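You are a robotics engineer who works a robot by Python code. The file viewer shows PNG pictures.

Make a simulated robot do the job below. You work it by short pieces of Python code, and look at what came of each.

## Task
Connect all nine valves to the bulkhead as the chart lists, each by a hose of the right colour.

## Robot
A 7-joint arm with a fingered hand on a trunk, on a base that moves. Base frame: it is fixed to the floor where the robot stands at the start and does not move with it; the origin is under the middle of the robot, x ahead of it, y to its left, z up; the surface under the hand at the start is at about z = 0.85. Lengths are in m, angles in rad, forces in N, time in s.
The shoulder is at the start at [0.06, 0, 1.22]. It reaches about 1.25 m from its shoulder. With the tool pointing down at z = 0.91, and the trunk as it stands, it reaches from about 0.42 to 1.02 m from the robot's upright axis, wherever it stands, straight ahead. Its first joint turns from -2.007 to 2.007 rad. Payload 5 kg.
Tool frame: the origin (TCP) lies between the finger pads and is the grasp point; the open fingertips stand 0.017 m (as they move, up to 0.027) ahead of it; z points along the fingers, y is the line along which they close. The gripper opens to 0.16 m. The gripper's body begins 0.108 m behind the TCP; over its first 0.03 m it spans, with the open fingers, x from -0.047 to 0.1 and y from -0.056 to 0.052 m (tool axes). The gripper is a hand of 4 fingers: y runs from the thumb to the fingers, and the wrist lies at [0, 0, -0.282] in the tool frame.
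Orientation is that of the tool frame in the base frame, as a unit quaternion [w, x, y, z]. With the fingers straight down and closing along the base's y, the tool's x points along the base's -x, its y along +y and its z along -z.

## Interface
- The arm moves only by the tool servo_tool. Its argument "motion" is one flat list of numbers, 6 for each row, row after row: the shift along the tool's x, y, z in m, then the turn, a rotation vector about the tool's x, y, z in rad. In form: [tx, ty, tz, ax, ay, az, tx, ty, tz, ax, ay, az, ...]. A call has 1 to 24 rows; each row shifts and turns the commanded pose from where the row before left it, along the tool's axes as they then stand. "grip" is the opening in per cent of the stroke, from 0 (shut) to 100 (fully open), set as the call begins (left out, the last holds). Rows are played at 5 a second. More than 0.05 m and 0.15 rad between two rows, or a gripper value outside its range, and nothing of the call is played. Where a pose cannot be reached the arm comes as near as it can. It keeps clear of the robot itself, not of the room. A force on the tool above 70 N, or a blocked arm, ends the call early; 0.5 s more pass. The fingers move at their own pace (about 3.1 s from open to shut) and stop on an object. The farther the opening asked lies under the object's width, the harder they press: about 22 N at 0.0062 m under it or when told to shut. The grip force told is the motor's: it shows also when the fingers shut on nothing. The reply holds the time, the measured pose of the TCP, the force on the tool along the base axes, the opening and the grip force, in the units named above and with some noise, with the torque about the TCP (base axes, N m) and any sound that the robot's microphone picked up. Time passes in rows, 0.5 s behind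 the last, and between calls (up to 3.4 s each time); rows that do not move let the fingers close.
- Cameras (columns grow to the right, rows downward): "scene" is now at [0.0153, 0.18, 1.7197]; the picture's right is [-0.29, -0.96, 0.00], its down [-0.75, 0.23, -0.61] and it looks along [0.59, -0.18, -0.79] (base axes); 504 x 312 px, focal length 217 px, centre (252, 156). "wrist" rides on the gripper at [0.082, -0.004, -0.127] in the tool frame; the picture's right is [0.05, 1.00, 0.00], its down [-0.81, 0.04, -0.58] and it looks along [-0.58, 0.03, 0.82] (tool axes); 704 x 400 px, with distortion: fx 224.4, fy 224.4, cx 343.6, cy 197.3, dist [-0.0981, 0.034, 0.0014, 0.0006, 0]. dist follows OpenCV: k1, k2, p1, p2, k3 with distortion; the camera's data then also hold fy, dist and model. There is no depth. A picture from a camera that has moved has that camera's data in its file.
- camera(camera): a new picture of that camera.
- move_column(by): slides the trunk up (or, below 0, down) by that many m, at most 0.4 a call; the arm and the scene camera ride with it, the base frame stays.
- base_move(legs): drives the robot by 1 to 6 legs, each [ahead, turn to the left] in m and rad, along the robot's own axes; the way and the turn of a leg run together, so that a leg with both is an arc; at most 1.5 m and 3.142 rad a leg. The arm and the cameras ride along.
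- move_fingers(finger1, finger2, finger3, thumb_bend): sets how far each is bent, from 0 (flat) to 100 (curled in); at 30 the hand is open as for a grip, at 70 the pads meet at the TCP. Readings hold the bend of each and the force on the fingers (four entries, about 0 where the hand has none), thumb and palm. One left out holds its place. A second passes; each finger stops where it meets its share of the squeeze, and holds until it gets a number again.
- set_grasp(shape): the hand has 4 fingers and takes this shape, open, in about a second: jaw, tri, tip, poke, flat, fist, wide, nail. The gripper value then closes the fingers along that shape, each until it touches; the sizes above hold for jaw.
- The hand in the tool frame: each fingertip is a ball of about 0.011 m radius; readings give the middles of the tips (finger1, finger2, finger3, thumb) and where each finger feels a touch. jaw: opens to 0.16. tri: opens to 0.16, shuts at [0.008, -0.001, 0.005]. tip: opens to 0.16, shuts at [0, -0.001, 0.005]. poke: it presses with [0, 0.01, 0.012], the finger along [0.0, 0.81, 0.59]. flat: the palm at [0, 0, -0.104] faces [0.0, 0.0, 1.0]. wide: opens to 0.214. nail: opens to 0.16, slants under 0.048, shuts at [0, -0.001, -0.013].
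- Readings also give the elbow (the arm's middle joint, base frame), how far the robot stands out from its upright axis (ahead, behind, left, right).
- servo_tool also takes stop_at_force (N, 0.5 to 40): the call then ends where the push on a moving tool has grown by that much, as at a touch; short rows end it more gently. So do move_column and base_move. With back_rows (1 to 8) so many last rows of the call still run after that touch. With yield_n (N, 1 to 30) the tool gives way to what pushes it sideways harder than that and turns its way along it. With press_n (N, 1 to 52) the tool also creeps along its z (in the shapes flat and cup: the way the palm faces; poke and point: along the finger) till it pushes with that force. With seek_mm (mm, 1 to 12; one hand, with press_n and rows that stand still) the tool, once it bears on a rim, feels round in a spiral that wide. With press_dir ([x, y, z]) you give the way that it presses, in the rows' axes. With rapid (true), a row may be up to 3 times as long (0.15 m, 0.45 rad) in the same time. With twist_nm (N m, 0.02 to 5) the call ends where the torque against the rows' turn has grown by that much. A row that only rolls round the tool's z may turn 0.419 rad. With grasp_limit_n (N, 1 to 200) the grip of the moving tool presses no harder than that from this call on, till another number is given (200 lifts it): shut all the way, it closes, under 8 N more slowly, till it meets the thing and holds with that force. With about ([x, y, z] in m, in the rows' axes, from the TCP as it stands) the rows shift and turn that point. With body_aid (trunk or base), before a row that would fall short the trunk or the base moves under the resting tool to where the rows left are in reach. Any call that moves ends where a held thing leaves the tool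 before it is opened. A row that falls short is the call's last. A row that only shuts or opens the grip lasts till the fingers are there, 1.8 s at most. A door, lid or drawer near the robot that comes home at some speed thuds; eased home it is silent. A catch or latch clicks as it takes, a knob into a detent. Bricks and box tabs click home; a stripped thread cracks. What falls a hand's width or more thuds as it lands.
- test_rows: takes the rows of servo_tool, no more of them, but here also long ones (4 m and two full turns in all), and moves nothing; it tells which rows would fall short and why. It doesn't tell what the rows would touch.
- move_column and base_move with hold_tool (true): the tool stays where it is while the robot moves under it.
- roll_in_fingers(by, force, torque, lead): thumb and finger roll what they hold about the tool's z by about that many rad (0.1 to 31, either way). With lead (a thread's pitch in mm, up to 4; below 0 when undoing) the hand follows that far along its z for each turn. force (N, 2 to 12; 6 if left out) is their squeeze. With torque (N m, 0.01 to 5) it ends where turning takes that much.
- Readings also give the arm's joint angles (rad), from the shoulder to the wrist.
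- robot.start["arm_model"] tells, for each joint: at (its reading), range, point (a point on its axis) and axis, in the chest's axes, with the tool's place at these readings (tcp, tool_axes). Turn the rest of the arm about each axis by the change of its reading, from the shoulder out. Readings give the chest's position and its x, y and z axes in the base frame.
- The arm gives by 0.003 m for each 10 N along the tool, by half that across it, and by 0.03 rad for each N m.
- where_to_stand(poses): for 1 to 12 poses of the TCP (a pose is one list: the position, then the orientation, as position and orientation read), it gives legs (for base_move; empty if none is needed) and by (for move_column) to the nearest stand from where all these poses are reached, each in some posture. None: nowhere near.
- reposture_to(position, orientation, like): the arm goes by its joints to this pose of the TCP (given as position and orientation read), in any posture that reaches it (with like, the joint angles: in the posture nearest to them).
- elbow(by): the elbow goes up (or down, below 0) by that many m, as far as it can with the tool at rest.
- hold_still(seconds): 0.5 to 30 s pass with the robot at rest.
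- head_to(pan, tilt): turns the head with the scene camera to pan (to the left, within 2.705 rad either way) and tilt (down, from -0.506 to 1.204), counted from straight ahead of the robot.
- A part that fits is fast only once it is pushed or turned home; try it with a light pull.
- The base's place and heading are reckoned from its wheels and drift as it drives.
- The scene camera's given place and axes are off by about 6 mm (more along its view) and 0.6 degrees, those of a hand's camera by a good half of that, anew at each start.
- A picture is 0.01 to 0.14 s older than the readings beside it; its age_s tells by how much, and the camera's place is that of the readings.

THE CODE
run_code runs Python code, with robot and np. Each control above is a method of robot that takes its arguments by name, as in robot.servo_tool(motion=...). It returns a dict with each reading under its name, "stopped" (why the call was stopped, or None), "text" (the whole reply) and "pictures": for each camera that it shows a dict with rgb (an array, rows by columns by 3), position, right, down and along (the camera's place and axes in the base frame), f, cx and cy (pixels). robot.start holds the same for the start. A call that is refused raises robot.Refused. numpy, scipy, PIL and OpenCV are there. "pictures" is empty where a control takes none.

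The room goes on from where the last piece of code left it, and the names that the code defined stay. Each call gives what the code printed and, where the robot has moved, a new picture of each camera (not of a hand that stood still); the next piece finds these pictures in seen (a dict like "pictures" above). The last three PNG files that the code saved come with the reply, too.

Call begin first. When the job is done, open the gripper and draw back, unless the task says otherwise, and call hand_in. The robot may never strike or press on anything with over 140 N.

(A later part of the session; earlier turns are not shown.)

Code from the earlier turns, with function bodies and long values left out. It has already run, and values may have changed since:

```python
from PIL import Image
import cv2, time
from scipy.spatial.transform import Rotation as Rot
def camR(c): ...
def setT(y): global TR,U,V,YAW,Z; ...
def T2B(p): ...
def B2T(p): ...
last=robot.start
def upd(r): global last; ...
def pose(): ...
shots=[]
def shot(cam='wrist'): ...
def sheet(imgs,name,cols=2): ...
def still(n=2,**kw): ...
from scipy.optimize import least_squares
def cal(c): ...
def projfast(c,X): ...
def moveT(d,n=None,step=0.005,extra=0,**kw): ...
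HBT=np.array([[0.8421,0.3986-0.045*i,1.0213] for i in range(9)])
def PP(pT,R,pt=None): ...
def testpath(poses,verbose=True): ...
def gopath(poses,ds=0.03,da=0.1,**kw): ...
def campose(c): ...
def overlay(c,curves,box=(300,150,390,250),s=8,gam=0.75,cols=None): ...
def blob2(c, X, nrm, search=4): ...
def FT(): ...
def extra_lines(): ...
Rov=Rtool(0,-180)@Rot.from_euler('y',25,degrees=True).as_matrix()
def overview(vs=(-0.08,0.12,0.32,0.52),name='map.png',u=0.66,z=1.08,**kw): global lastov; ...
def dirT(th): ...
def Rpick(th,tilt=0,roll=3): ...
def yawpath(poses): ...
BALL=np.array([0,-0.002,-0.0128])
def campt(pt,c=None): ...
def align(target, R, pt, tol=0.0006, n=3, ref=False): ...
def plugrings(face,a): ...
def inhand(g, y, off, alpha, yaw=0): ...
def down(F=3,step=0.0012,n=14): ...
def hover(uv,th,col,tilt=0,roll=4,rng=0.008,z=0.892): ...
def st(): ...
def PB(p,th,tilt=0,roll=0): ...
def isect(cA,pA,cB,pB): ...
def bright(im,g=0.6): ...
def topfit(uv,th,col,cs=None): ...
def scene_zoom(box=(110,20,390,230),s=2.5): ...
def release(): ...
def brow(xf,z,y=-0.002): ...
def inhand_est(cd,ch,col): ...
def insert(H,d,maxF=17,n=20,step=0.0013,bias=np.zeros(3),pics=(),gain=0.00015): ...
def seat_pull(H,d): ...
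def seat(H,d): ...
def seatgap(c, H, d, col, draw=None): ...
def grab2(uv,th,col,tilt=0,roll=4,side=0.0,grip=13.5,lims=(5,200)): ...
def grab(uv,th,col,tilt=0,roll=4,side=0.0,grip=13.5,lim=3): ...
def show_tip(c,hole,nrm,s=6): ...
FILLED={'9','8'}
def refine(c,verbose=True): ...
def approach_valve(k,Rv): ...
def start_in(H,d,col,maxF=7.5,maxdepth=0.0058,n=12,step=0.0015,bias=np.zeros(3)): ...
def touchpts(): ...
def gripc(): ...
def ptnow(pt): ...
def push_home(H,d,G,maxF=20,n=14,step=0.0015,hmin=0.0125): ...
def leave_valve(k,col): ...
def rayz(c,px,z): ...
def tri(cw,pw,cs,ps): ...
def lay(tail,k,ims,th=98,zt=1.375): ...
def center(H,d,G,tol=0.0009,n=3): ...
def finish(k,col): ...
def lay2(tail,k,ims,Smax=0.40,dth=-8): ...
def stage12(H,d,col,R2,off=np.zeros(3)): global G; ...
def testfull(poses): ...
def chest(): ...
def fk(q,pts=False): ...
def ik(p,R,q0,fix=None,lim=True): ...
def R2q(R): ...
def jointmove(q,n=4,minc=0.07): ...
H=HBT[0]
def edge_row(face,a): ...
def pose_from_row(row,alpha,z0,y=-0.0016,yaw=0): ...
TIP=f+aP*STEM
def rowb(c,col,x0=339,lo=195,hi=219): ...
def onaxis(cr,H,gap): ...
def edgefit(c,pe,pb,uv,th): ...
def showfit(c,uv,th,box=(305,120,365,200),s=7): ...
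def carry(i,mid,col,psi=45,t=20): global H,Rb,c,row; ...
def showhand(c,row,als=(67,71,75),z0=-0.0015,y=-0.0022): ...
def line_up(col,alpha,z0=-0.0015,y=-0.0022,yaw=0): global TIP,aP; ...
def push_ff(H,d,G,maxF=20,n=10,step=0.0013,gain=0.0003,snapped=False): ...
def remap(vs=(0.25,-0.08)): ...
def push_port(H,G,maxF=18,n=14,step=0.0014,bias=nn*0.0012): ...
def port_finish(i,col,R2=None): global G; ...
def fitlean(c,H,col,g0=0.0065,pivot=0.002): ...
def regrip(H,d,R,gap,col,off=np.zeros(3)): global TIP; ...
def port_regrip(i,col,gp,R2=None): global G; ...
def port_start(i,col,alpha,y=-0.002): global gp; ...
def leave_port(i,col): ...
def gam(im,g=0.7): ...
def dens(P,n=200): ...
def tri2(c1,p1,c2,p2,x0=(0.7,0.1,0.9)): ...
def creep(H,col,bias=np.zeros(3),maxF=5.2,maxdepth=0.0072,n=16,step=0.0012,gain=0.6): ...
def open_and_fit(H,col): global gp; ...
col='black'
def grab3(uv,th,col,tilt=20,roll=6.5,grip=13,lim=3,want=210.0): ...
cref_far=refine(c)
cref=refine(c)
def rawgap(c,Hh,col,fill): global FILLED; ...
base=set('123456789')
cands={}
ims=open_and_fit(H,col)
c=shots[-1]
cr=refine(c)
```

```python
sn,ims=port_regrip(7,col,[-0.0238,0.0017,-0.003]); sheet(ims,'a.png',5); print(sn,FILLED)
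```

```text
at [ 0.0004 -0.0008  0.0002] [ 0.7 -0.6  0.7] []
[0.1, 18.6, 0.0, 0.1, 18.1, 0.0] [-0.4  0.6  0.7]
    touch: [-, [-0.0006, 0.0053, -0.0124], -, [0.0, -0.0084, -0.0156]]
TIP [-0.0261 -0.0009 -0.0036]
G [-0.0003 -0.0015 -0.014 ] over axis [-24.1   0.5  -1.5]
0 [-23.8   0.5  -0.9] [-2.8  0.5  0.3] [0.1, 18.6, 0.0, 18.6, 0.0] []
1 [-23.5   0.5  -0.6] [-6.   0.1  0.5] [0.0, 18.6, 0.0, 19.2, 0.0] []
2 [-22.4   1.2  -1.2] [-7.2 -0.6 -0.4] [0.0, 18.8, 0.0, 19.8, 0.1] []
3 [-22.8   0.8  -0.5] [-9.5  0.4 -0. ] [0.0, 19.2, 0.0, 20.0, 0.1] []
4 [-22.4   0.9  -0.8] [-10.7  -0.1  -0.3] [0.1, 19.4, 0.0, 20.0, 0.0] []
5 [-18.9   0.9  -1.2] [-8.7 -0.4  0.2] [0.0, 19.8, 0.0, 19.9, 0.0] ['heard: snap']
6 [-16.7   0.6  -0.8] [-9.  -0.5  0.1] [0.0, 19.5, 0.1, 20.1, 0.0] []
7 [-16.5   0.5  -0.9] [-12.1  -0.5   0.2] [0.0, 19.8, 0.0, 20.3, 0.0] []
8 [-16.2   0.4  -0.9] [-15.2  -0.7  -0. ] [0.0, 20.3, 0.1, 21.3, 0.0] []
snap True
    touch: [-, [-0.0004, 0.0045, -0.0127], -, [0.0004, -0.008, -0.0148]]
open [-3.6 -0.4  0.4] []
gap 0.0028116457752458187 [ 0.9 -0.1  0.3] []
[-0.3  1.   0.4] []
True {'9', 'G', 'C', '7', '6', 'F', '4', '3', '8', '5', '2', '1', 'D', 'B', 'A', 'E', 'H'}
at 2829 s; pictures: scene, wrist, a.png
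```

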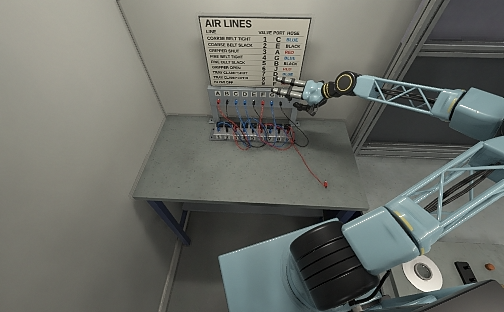

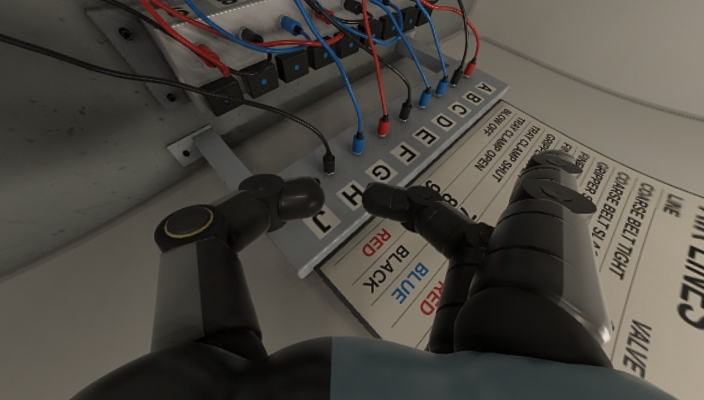

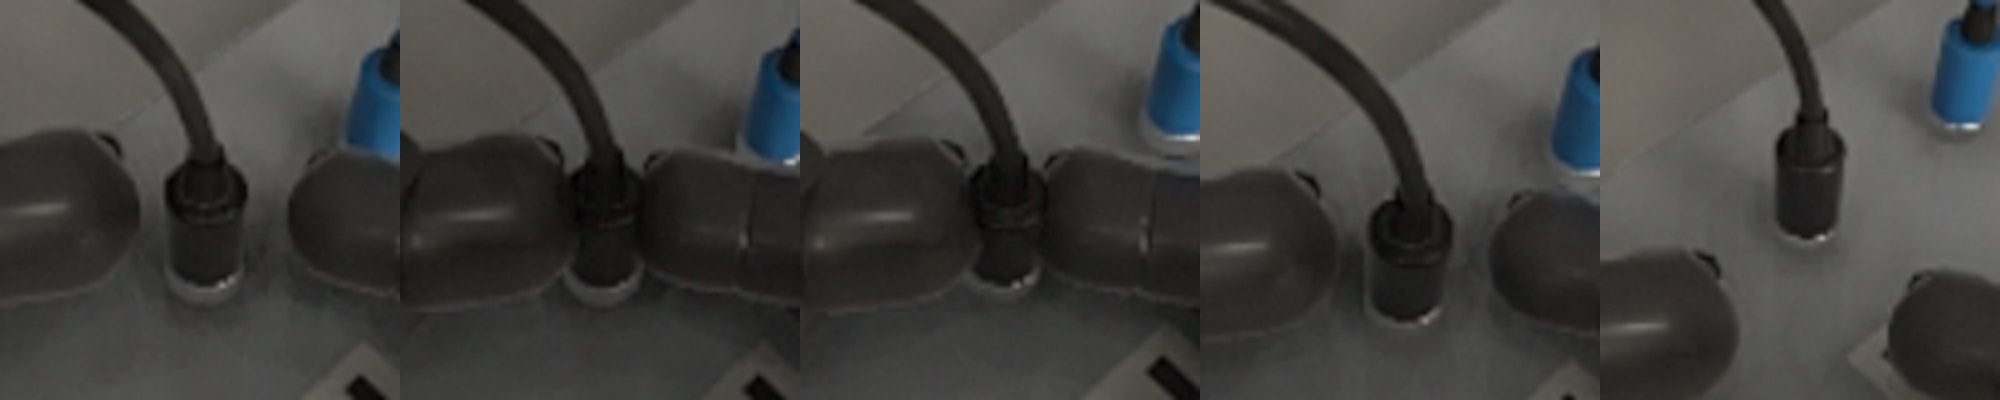

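```python
path=[PB((0.62,0.08,1.16),320,10,0),PB((0.55,0.03,1.16),260,5,0),PP((0.58,-0.02,1.12),Rov)]
o,cl=testpath(path)
if o:
    gopath(path,ds=0.04,da=0.13); overview(vs=(-0.06,),u=0.61,z=1.09,ur=(0.40,0.86),vr=(-0.30,0.25),res=0.0005); st()
    Image.fromarray(scene_zoom((190,60,350,205),6)).save('b.png')
```

```text
every row is in reach [(0.0642, 'f3', 'chart', np.float64(0.0)), (0.1265, 'f3', 'chart', np.float64(0.08)), (0.1672, 'f1', 'plate', np.float64(0.08))]
T pos [ 0.6104 -0.0612  1.0872] z [ 0.42 -0.   -0.91] x [ 0.91 -0.    0.42] F [ 0.3  1.  -0.5] w 0.1589 gf 0.0 q [ 1.09  0.25  0.6   2.33 -0.36  0.19  1.73] elb [ 0.19 -0.07  1.69]
at 2838 s; pictures: scene, wrist, map.png, b.png
```

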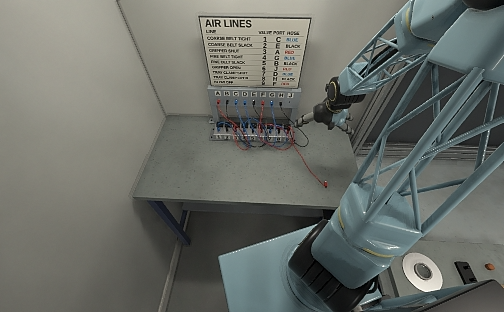

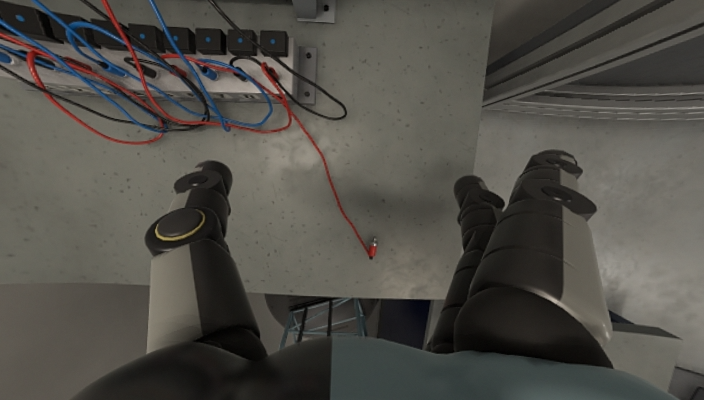

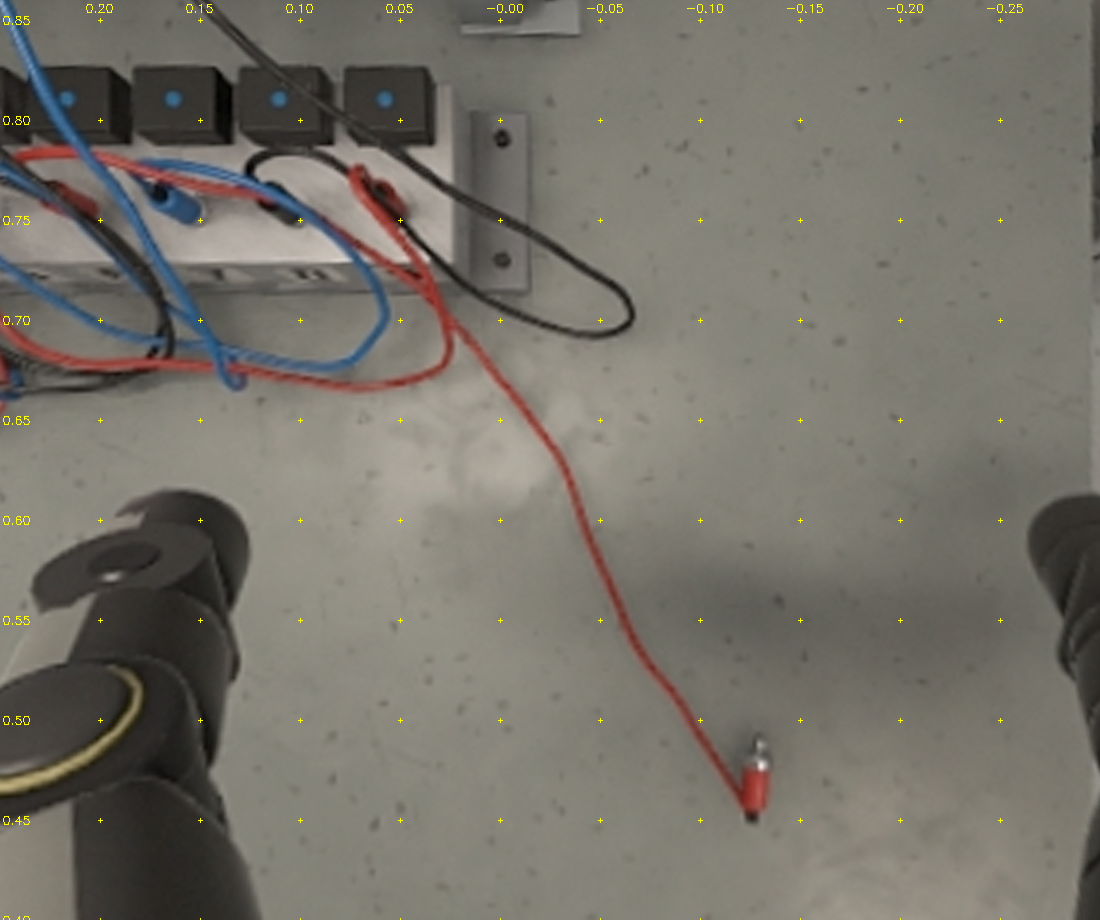

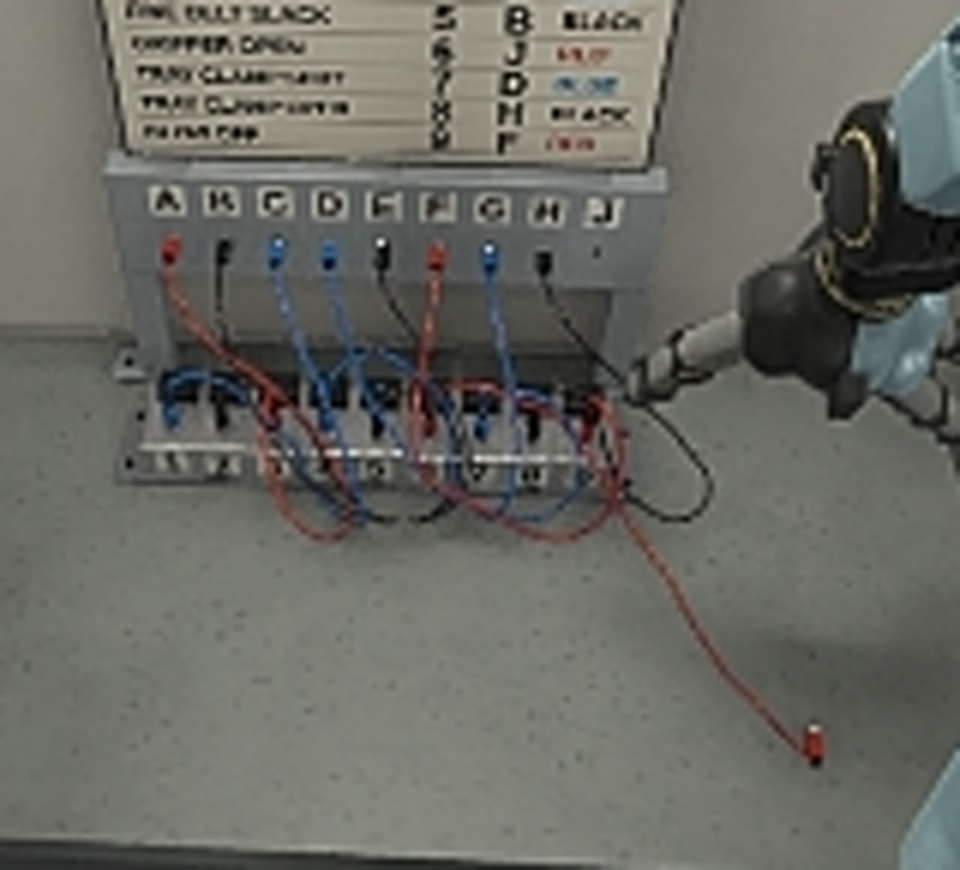

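```python
th=215; uv=(0.506,-0.0905)
path=[PB((0.53,-0.08,1.0),205,8,3),PB((*uv,0.93),th,5,4),PB((*uv,0.885),th,5,4)]
o,cl=testpath(path+[PB((*uv,0.863),th,5,4)])
if o:
    gopath(path[:2],ds=0.025,grip=14)
    while abs(last['gripper_width']-0.0224)>0.003: still(3)
    gopath(path[2:],ds=0.012); st()
    c=shot(); cc=cal(c)
    Image.fromarray(overlay(c,[np.array([projfast(cc,T2B([uv[0]+0.003*np.cos(a),uv[1]+0.003*np.sin(a),0.852])) for a in np.linspace(0,6.3,20)])],(200,60,480,280),4)).save('a.png')
```

```text
every row is in reach [(0.1379, 'th', 'table', np.float64(1.0)), (0.0677, 'th', 'table', np.float64(1.0)), (0.0227, 'th', 'table', np.float64(1.0)), (0.0007, 'th', 'table', np.float64(1.0))]
T pos [ 0.5075 -0.0938  0.8719] z [-0.03 -0.11 -0.99] x [ 0.82  0.57 -0.09] F [0.5 0.5 0.3] w 0.0216 gf 0.0 q [ 0.82  0.67  0.32  2.3  -1.    0.37  1.72] elb [ 0.37 -0.12  1.59]
at 2844 s; pictures: scene, wrist, a.png
```

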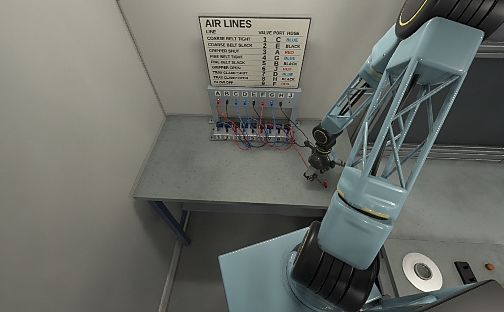

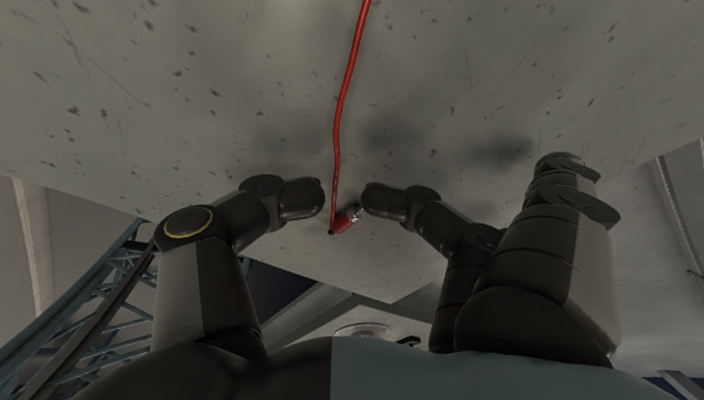

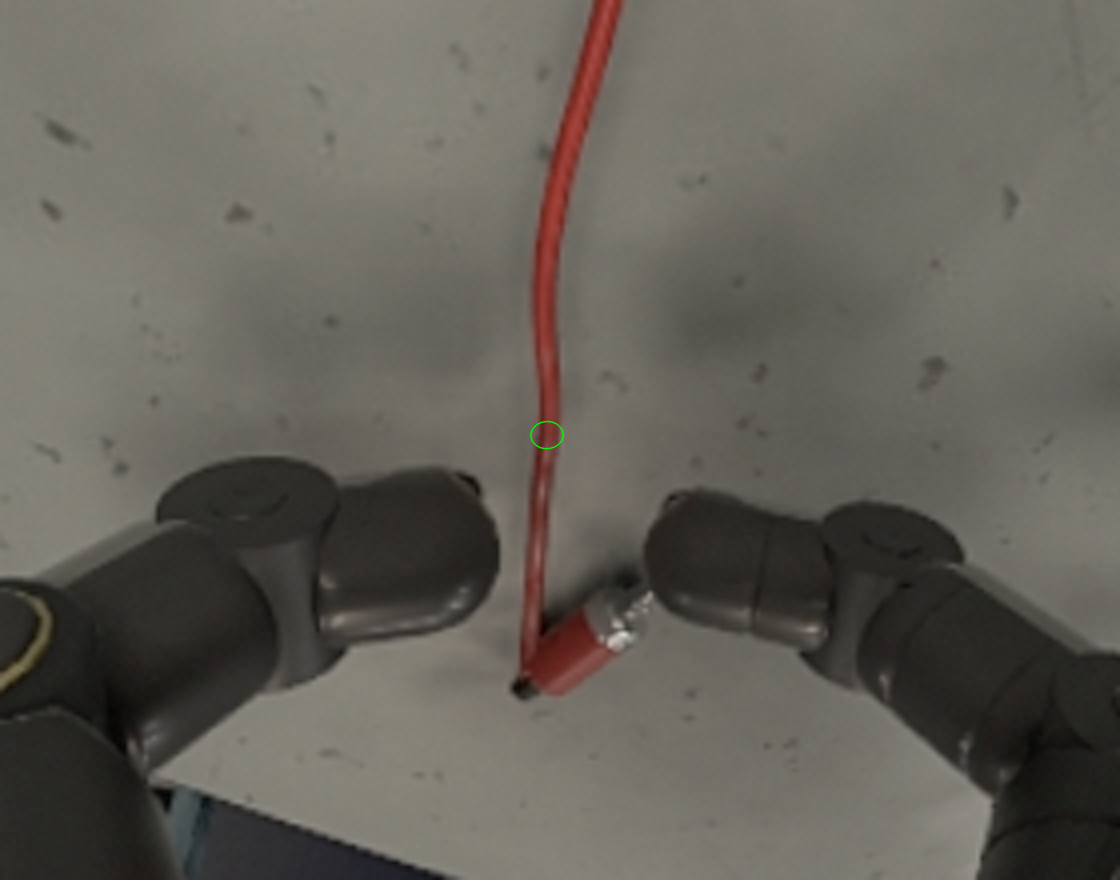

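```python
c,e=align([uv[0],uv[1],0.870],Rpick(th,5,4),BALL,tol=0.001,n=2)
print(down()); bx=(250,110,420,290)
still(8,grip=0,grasp_limit_n=200); print(FT()); ims=[overlay(shot(),[],bx,2.8)]
moveT((0.002,0.003,0.013),step=0.004,extra=2); ims+=[overlay(shot(),[],bx,2.8)]
for k in range(1,6):
    gopath([PB((uv[0]+0.002+0.005*k,uv[1]+0.003+0.016*k,0.8765),th+4*k,5,4)],ds=0.004); F=FT(); print(F,extra_lines()); ims+=[overlay(shot(),[],bx,2.8)]
    if np.linalg.norm(F)>2.2: break
sheet(ims,'a.png',4); st()
```

```text
[-0.4  0.5  2.7]
[ 0.1 -0.1  3.5]
[-0.2 -0.7 -0.3] []
[-0.4  0.5  0.7] []
[-0.3  0.8  1.1] []
[ 0.1 -0.8 -0.6] []
[-0.8  0.4 -0.1] []
T pos [ 0.5347 -0.0117  0.864 ] z [ 0.01 -0.11 -0.99] x [ 0.58  0.81 -0.09] F [-0.8  0.4 -0.1] w 0.0 gf 21.8 q [ 0.68  0.7   0.37  2.28 -1.09  0.39  1.63] elb [ 0.4  -0.08  1.57]
at 2864 s; pictures: scene, wrist, a.png
```

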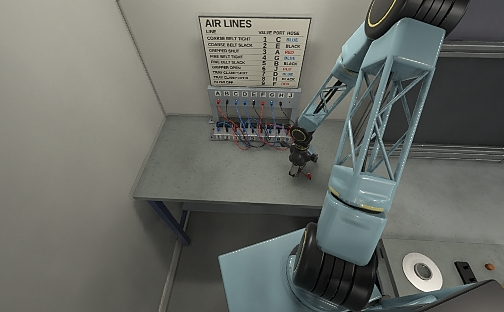

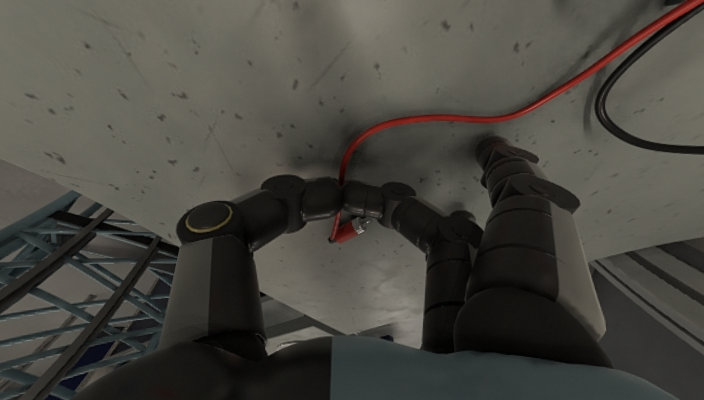

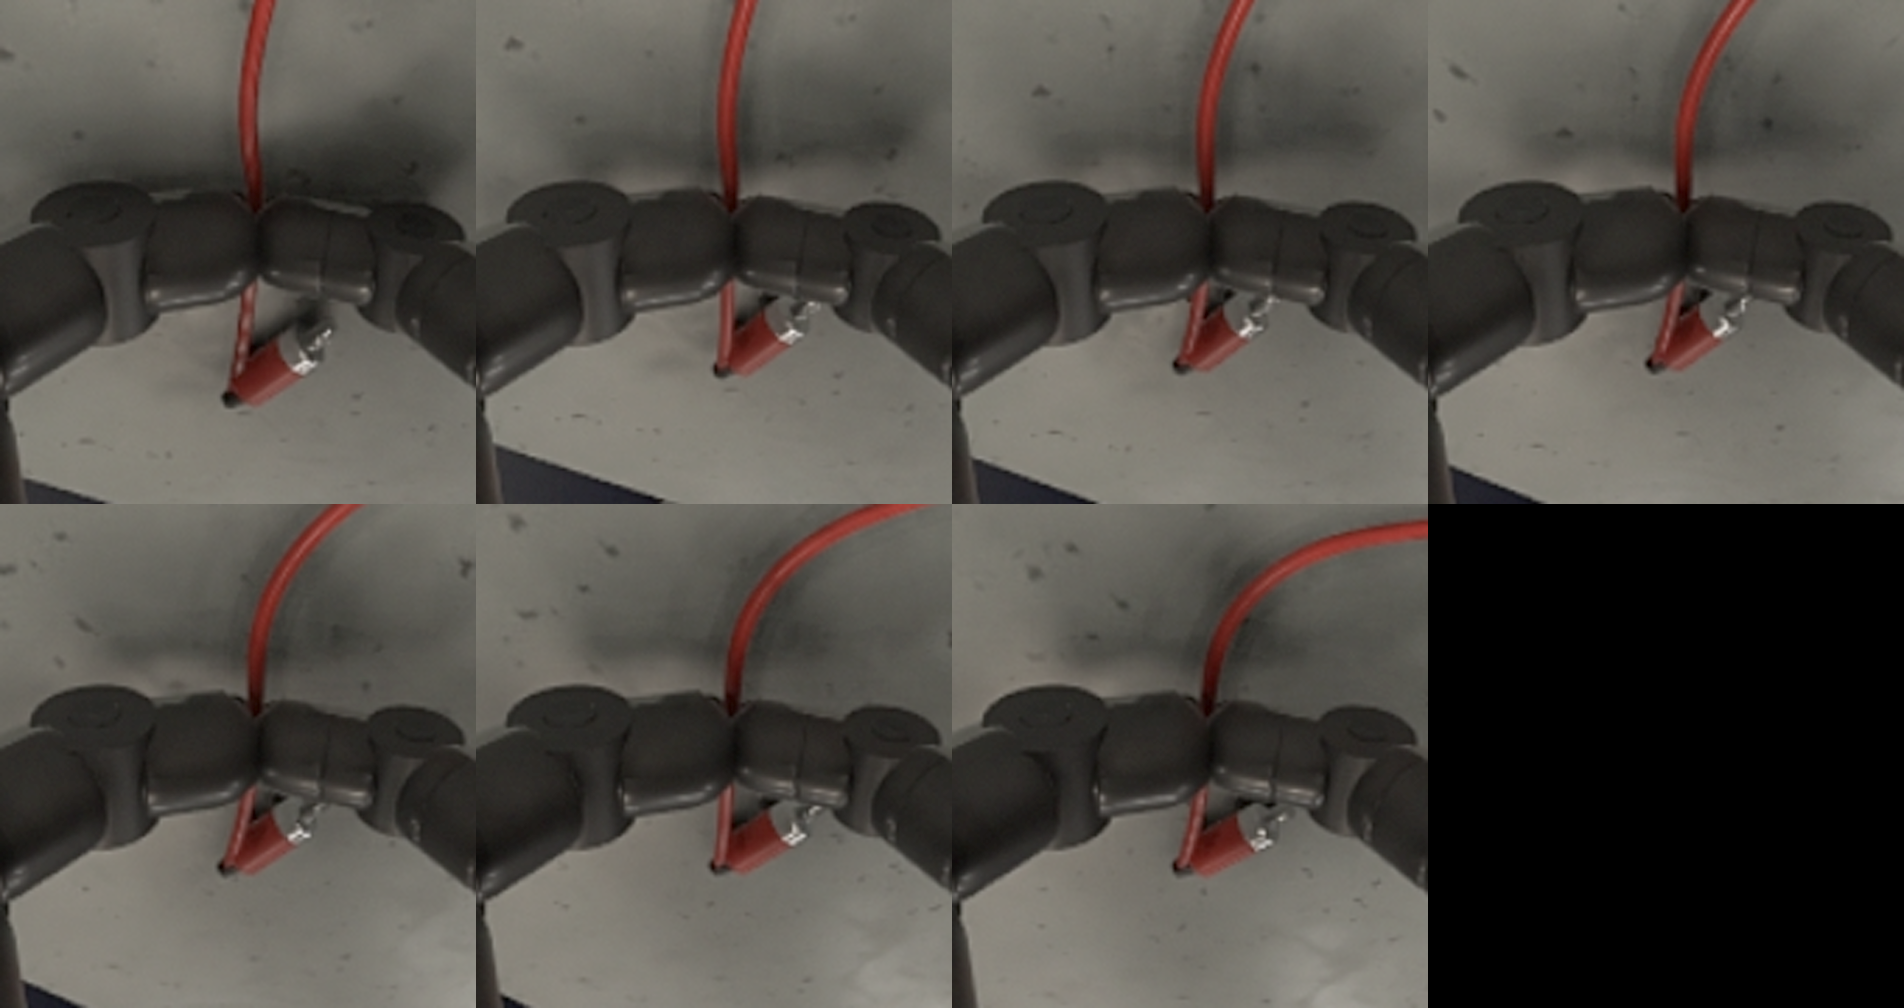

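```python
ims=[]
for k in range(3):
    moveT((0,0,0.022),step=0.005,extra=2); print(FT(),extra_lines()); ims+=[overlay(shot(),[],bx,2.8)]
upd(robot.hold_still(seconds=1.5)); cw=shot(); ims+=[overlay(cw,[],bx,2.8)]
sheet(ims,'a.png',4); st(); Image.fromarray(scene_zoom((260,110,350,205),9)).save('b.png')
```

```text
[0.4 0.  0.5] []
[ 0.  -0.2  0.1] []
[-0.2 -0.1  0.4] []
T pos [ 0.5338 -0.0114  0.9294] z [ 0.01 -0.11 -0.99] x [ 0.58  0.81 -0.09] F [ 0.4 -0.7 -0.3] w 0.0 gf 21.9 q [ 0.83  0.59  0.54  2.29 -0.92  0.51  1.46] elb [ 0.34 -0.1   1.61]
at 2871 s; pictures: scene, wrist, a.png, b.png
```

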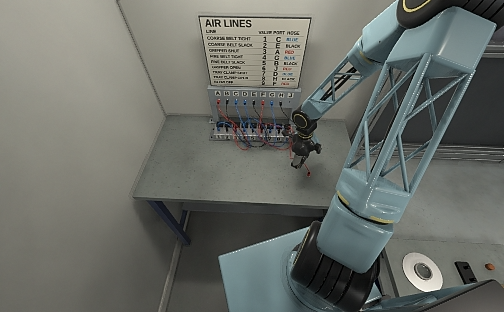

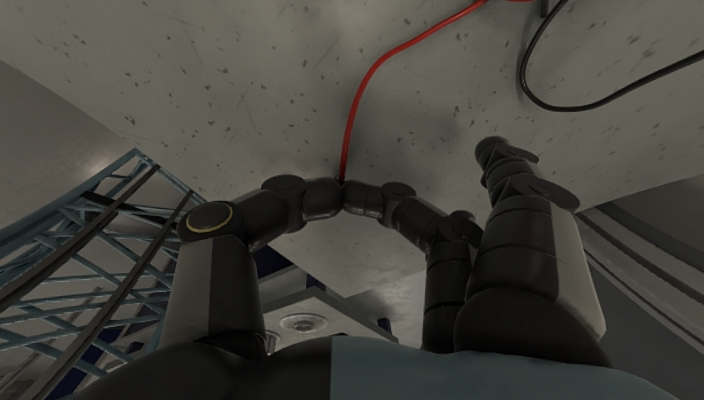

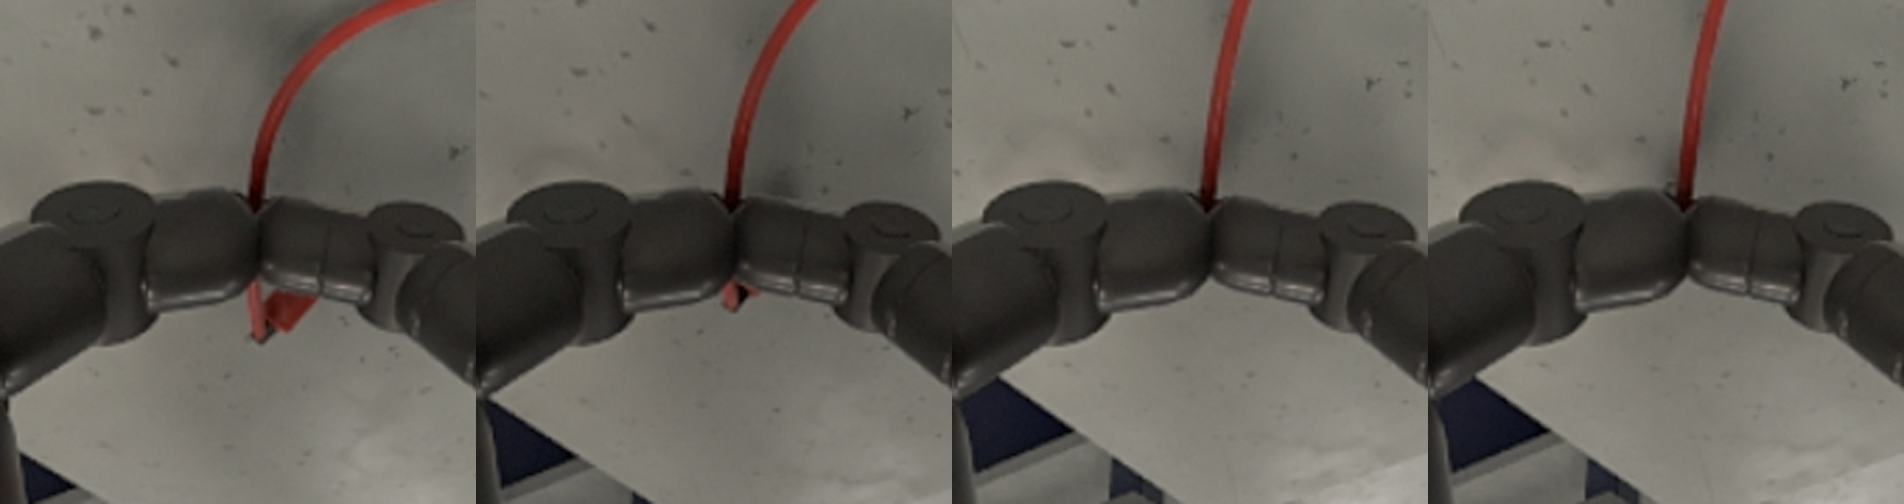

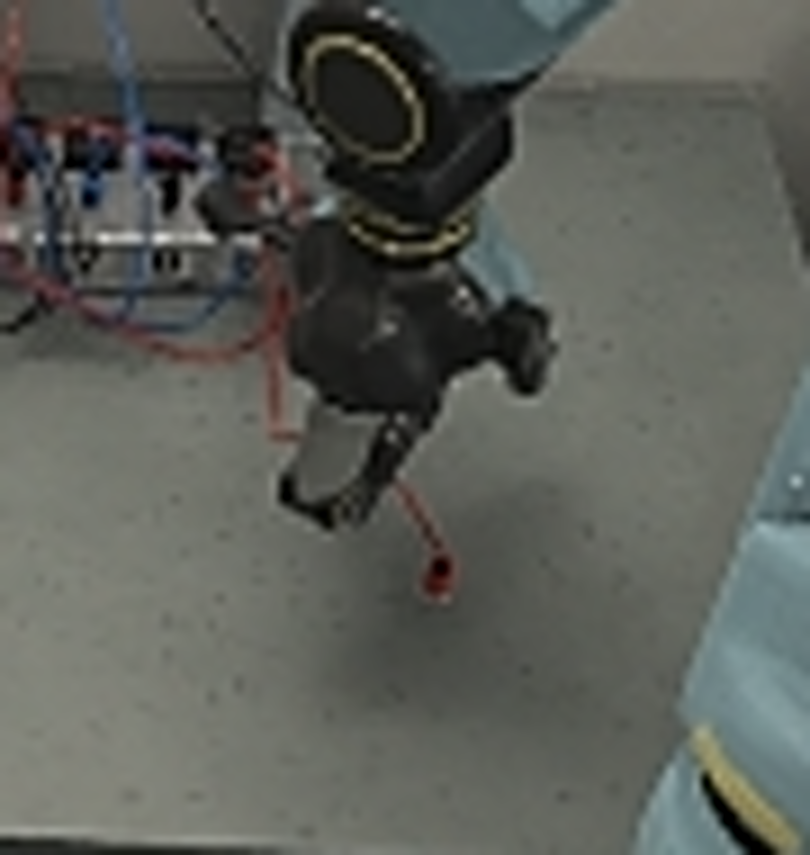

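```python
cs=shot('scene'); p,R=pose(); b=B2T(p+R@BALL); a=dirT(235)
s=least_squares(lambda x:projfast(cs,T2B(b+a*x[0]+[0,0,x[1]]))-np.array([308.1,173.8]),[0.04,-0.04]); print(b,s.x,s.fun,b+a*s.x[0]+[0,0,s.x[1]])
```

```text
[ 0.5321 -0.0089  0.942 ] [ 0.0482 -0.0457] [0. 0.] [ 0.5044 -0.0483  0.8962]
at 2871 s; pictures: none, as the robot has not moved
```

```python
th=232; P0=np.array([0.495,-0.036]); d=-dirT(228)[:2]
gopath([PB((*P0,0.942),th,5,4)],ds=0.005); print(FT()); upd(robot.hold_still(seconds=1))
path=[PB((*(P0+d*S),z),th,5,4) for S,z in ((0.002,0.928),(0.018,0.915),(0.04,0.90),(0.058,0.886),(0.072,0.877))]
o,cl=testpath(path); ims=[]
if o:
    gopath(path,ds=0.004); print(FT(),extra_lines()); ims+=[overlay(shot(),[],bx,3.5)]
ims+=[scene_zoom((260,110,350,205),6.6)]
sheet(ims,'a.png',2); st()
```

```text
[-0.   0.6  0.6]
every row is in reach [(0.0657, 'th', 'table', np.float64(1.0)), (0.0527, 'th', 'table', np.float64(1.0)), (0.0377, 'th', 'table', np.float64(1.0)), (0.0237, 'th', 'table', np.float64(1.0)), (0.0147, 'th', 'table', np.float64(1.0))]
[ 0.4 -0.6 -0.4] []
T pos [0.5424 0.0157 0.8633] z [ 0.   -0.11 -0.99] x [ 0.62  0.78 -0.09] F [ 0.4 -0.6 -0.4] w 0.0 gf 22.3 q [ 0.65  0.71  0.39  2.25 -1.06  0.42  1.7 ] elb [ 0.4  -0.06  1.57]
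at 2881 s; pictures: scene, wrist, a.png
```

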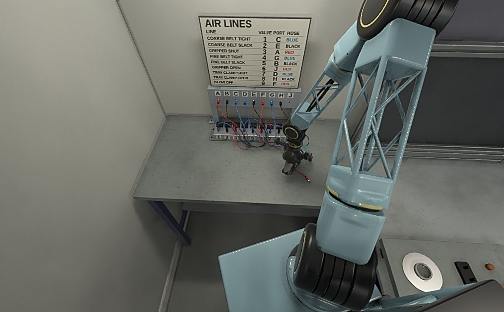

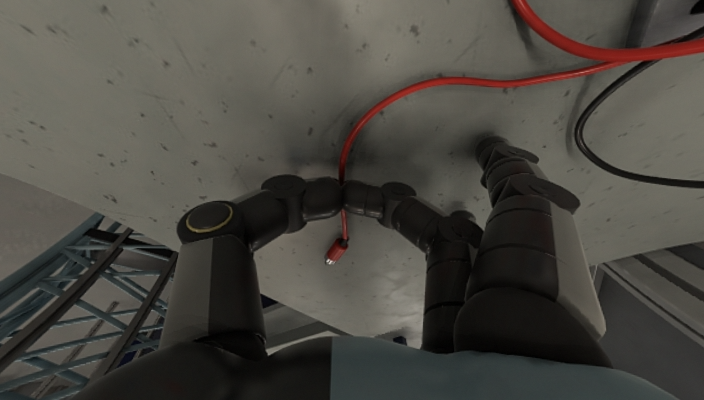

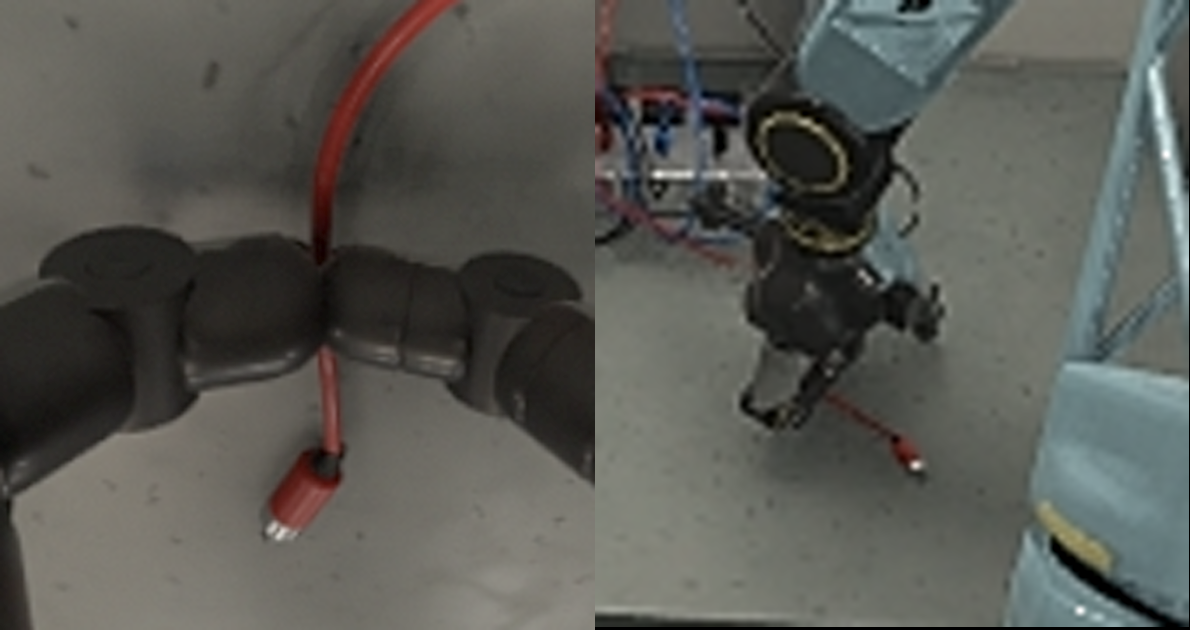

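```python
gopath([PB((0.548,0.008,0.874),212,5,4)],ds=0.004,da=0.04); print(FT())
still(5,grip=16); ims=[overlay(shot(),[],bx,2.8)]
moveT((0,0,0.03),step=0.006,extra=1); ims+=[overlay(shot(),[],bx,2.8)]; print(FT())
sheet(ims,'a.png',2)
path=[PB((0.55,0.0,0.98),205,8,3),PP((0.58,-0.02,1.06),Rov)]
if testpath(path)[0]:
    gopath(path,ds=0.02); overview(vs=(-0.02,),u=0.58,z=1.06,ur=(0.38,0.84),vr=(-0.25,0.30),res=0.0005); st()
```

```text
[-0.   0.1  0.4]
[ 0.2  0.2 -0.1]
every row is in reach [(0.0434, 'th', 'table', np.float64(0.0)), (0.1179, 'th', 'table', np.float64(0.0))]
T pos [ 0.5811 -0.0242  1.0552] z [ 0.42  0.   -0.91] x [0.91 0.   0.42] F [-0.2 -0.3 -0.3] w 0.1512 gf 0.0 q [ 0.8   0.24  0.37  2.43 -0.6   0.07  2.05] elb [ 0.2  -0.03  1.7 ]
at 2892 s; pictures: scene, wrist, a.png, map.png
```

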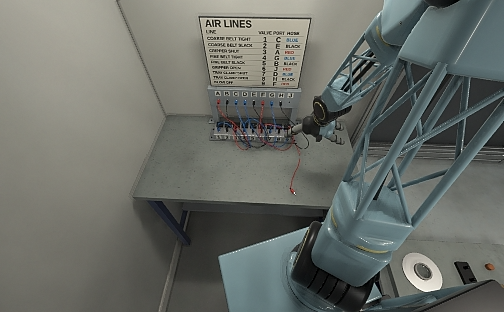

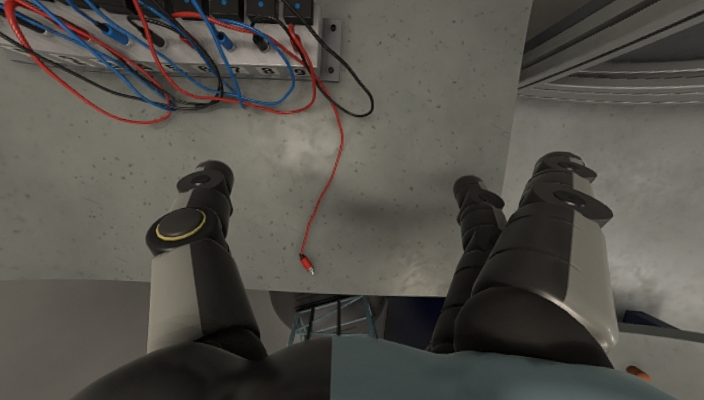

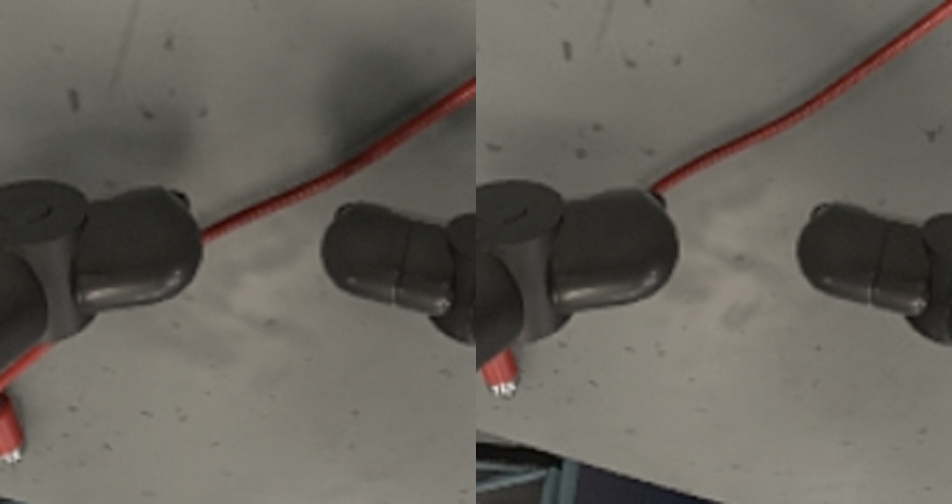

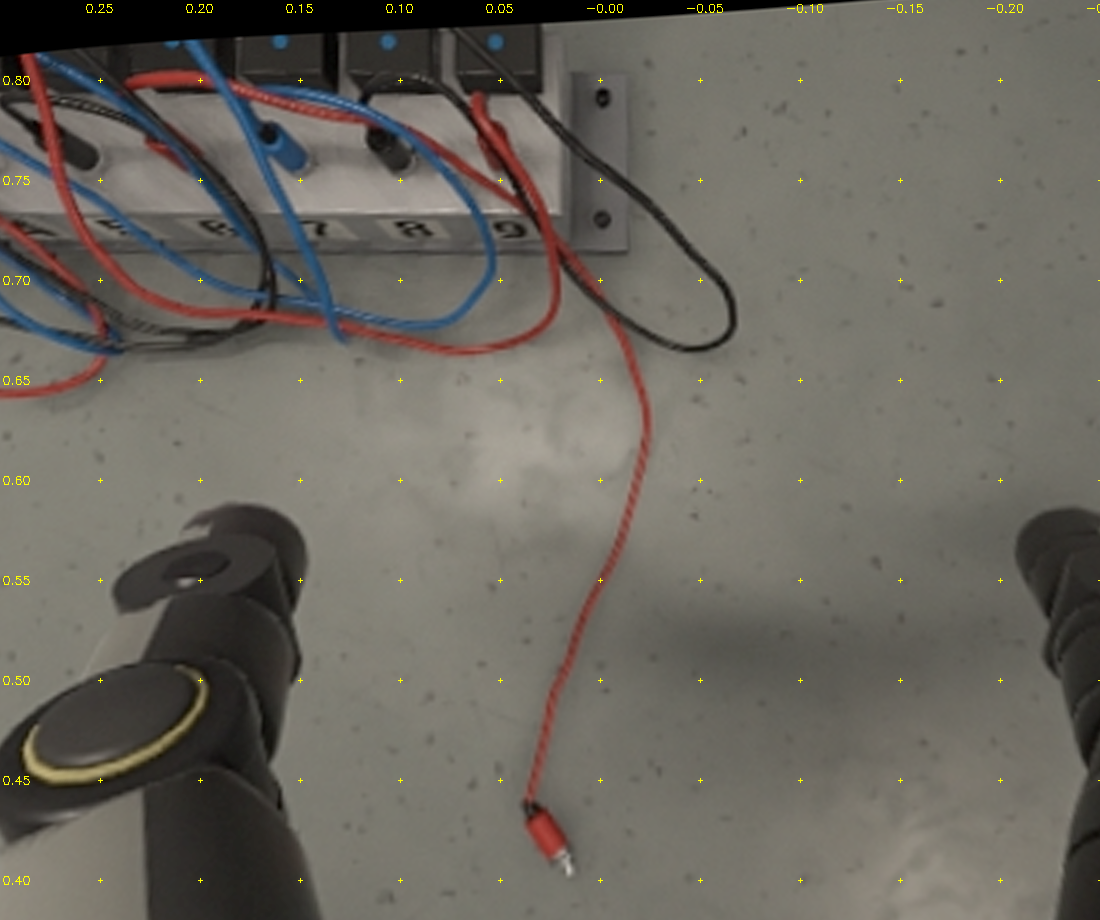

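```python
UP=HBT[8][0]
def rect(cc,v0,z0,hv,hz,res=0.0002):
    vs=v0+np.arange(hv,-hv-1e-9,-res); zs=z0+np.arange(hz,-hz-1e-9,-res)
    X=UP*U+vs[None,:,None]*V+zs[:,None,None]*Z
    m=projfast(cc,X).astype(np.float32)
    return cv2.remap(cc['rgb'],m[...,0],m[...,1],cv2.INTER_CUBIC)
vJ=HBT[8][1]
sH=shots[1246]; crH=rawgap(sH,HBT[7],'black',base|set('ABCDEFG'))
ims=[gam(rect(x,vJ+0.02,1.045,0.05,0.045),0.6) for x in (cref,cref_far,crH)]
sheet(ims,'a.png',3); print(U,V,Z)
```

```text
[ 0.9378 -0.3471 -0.    ] [0.3471 0.9378 0.    ] [ 0. -0.  1.]
at 2892 s; pictures: a.png
```

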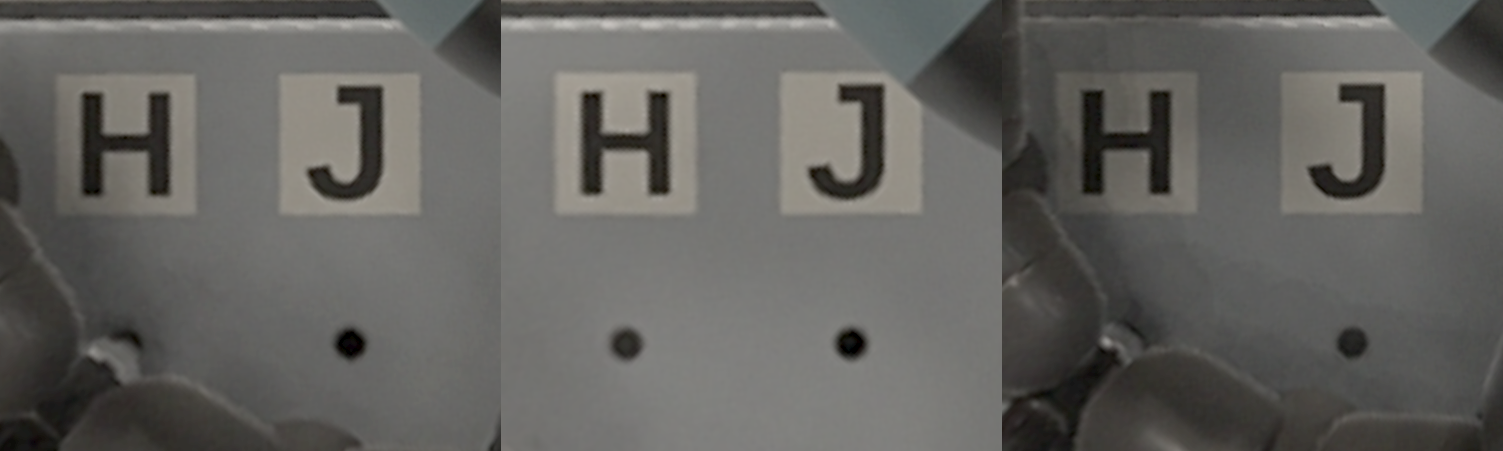

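```python
ZL=1.0614
def lg(im): return cv2.GaussianBlur(np.log(im.astype(np.float32).mean(2)+8),(0,0),1.5)
TPL=(lg(rect(cref,vJ,ZL,0.0125,0.0125))+lg(rect(crH,vJ,ZL,0.0125,0.0125)))/2
def labelobs(cc):
    im=lg(rect(cc,vJ,ZL,0.0175,0.0175)); r=cv2.matchTemplate(im,TPL,cv2.TM_CCOEFF_NORMED)
    j,i=np.unravel_index(r.argmax(),r.shape)
    if r.max()<0.8 or min(i,j)==0 or max(i,j)>=r.shape[0]-1: return None
    sub=lambda a,b,c_:0.5*(a-c_)/(a-2*b+c_)
    di=i+sub(*r[j,i-1:i+2])-25; dj=j+sub(*r[j-1:j+2,i])-25
    return T2B([UP,vJ,ZL]),projfast(cc,T2B([UP,vJ-di*0.0002,ZL-dj*0.0002])),r.max()
refine_old=refine
def refine(c,verbose=True,holes=True):
    c=cal(c); pts=[];uvs=[];nm=[]
    if holes and 'J' not in FILLED:
        X=T2B(HBT[8]); uv=projfast(c,X)
        if not(abs(uv[0]-340)<16 and 170<uv[1]<230):
            b=blob2(c,X,U,search=3)
            if b is not None: pts.append(X);uvs.append(b);nm.append('J')
    o=labelobs(c)
    if o is not None: pts.append(o[0]);uvs.append(o[1]);nm.append('label(%.2f)'%o[2])
    if not pts:
        print('refine: no ref'); return c
    pts=np.array(pts);uvs=np.array(uvs);R0=camR(c)
    def mk(x):
        R=Rot.from_rotvec(x[3:]).as_matrix()@R0
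        d=dict(c); d.update(position=c['position']+x[:3],right=R[:,0],down=R[:,1],along=R[:,2]); return d
    def f(x): return np.r_[(projfast(mk(x),pts)-uvs).ravel()/0.35,x[:3]/0.0012,x[3:]/0.004]
    s=least_squares(f,np.zeros(6),loss='soft_l1',x_scale=0.001)
    if verbose: print('refine',nm,'res',(np.abs(s.fun[:-6]).max()*0.35).round(2),'d',B2T(s.x[:3]),s.x[3:])
    return mk(s.x)
for sid in (1230,1233,1236,1240,1246):
    s=shots[sid]; a_=refine(s,True,holes=False); b_=refine_old(s,False)
    f=lambda cr:(B2T(campose(cr)[0]+campose(cr)[1]@TIP)-HBT[7])*1000
    print(sid,f(a_).round(1),f(b_).round(1),f(cal(s)).round(1))
col='red'
uv,th,q,im0=topfit((0.424,0.028),210,col)
path=[PB((0.48,0.03,1.02),th,10,3),PB((uv[0],uv[1],0.94),th,20,6)]
o,cl=testpath(path+[PB((uv[0],uv[1],0.862),th,20,6.5)])
if o:
    gopath(path,ds=0.03,grip=15)
    uv,th,q,ims=hover(uv,th,col,20,6.5); st()
    c=shots[-1]; sheet(showfit(c,uv,th),'a.png',2)
```

```text
refine ['label(1.00)'] res 0.03 d [-0.     -0.0005 -0.0005] [ 0.0001  0.0008 -0.0008]
1230 [-10.   -6.5   7. ] [-10.1  -6.6   7. ] [-10.   -5.9   7.6]
refine ['label(1.00)'] res 0.06 d [-0.0001 -0.0006 -0.0013] [ 0.0002  0.0017 -0.0009]
1233 [-7.5 -6.1  7.4] [-7.7 -6.   7.7] [-7.4 -5.3  9.1]
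refine ['label(1.00)'] res 0.05 d [ 0.0001 -0.0011 -0.0006] [ 0.      0.0009 -0.0015]
1236 [-3.8 -5.   7. ] [-3.9 -5.   7.1] [-4.  -3.7  7.7]
refine ['label(1.00)'] res 0.03 d [ 0.     -0.0005 -0.0004] [ 0.      0.0007 -0.0008]
1240 [-1.9 -5.5  7.3] [-1.9 -5.5  7.6] [-1.9 -4.8  7.8]
refine ['label(0.99)'] res 0.05 d [ 0.0002 -0.0009  0.0007] [-0.0004 -0.001  -0.0012]
1246 [ 2.4 -5.4  6.4] [ 2.6 -5.4  6.5] [ 2.  -4.3  5.6]
topfit [0.4265 0.0281] 201.2 0.76
every row is in reach [(0.1579, 'th', 'table', np.float64(1.0)), (0.0768, 'th', 'table', np.float64(1.0)), (-0.0016, 'th', 'table', np.float64(1.0))]
fit [0.4268 0.0266] 210.4 0.68
T pos [0.4228 0.0244 0.8797] z [-0.29 -0.22 -0.93] x [ 0.89  0.3  -0.35] F [-0.  -0.4  0. ] w 0.0251 gf 0.0 q [ 0.6   0.7   0.44  2.33 -0.8   0.66  2.13] elb [ 0.4  -0.05  1.58]
at 2896 s; pictures: scene, wrist, a.png
```

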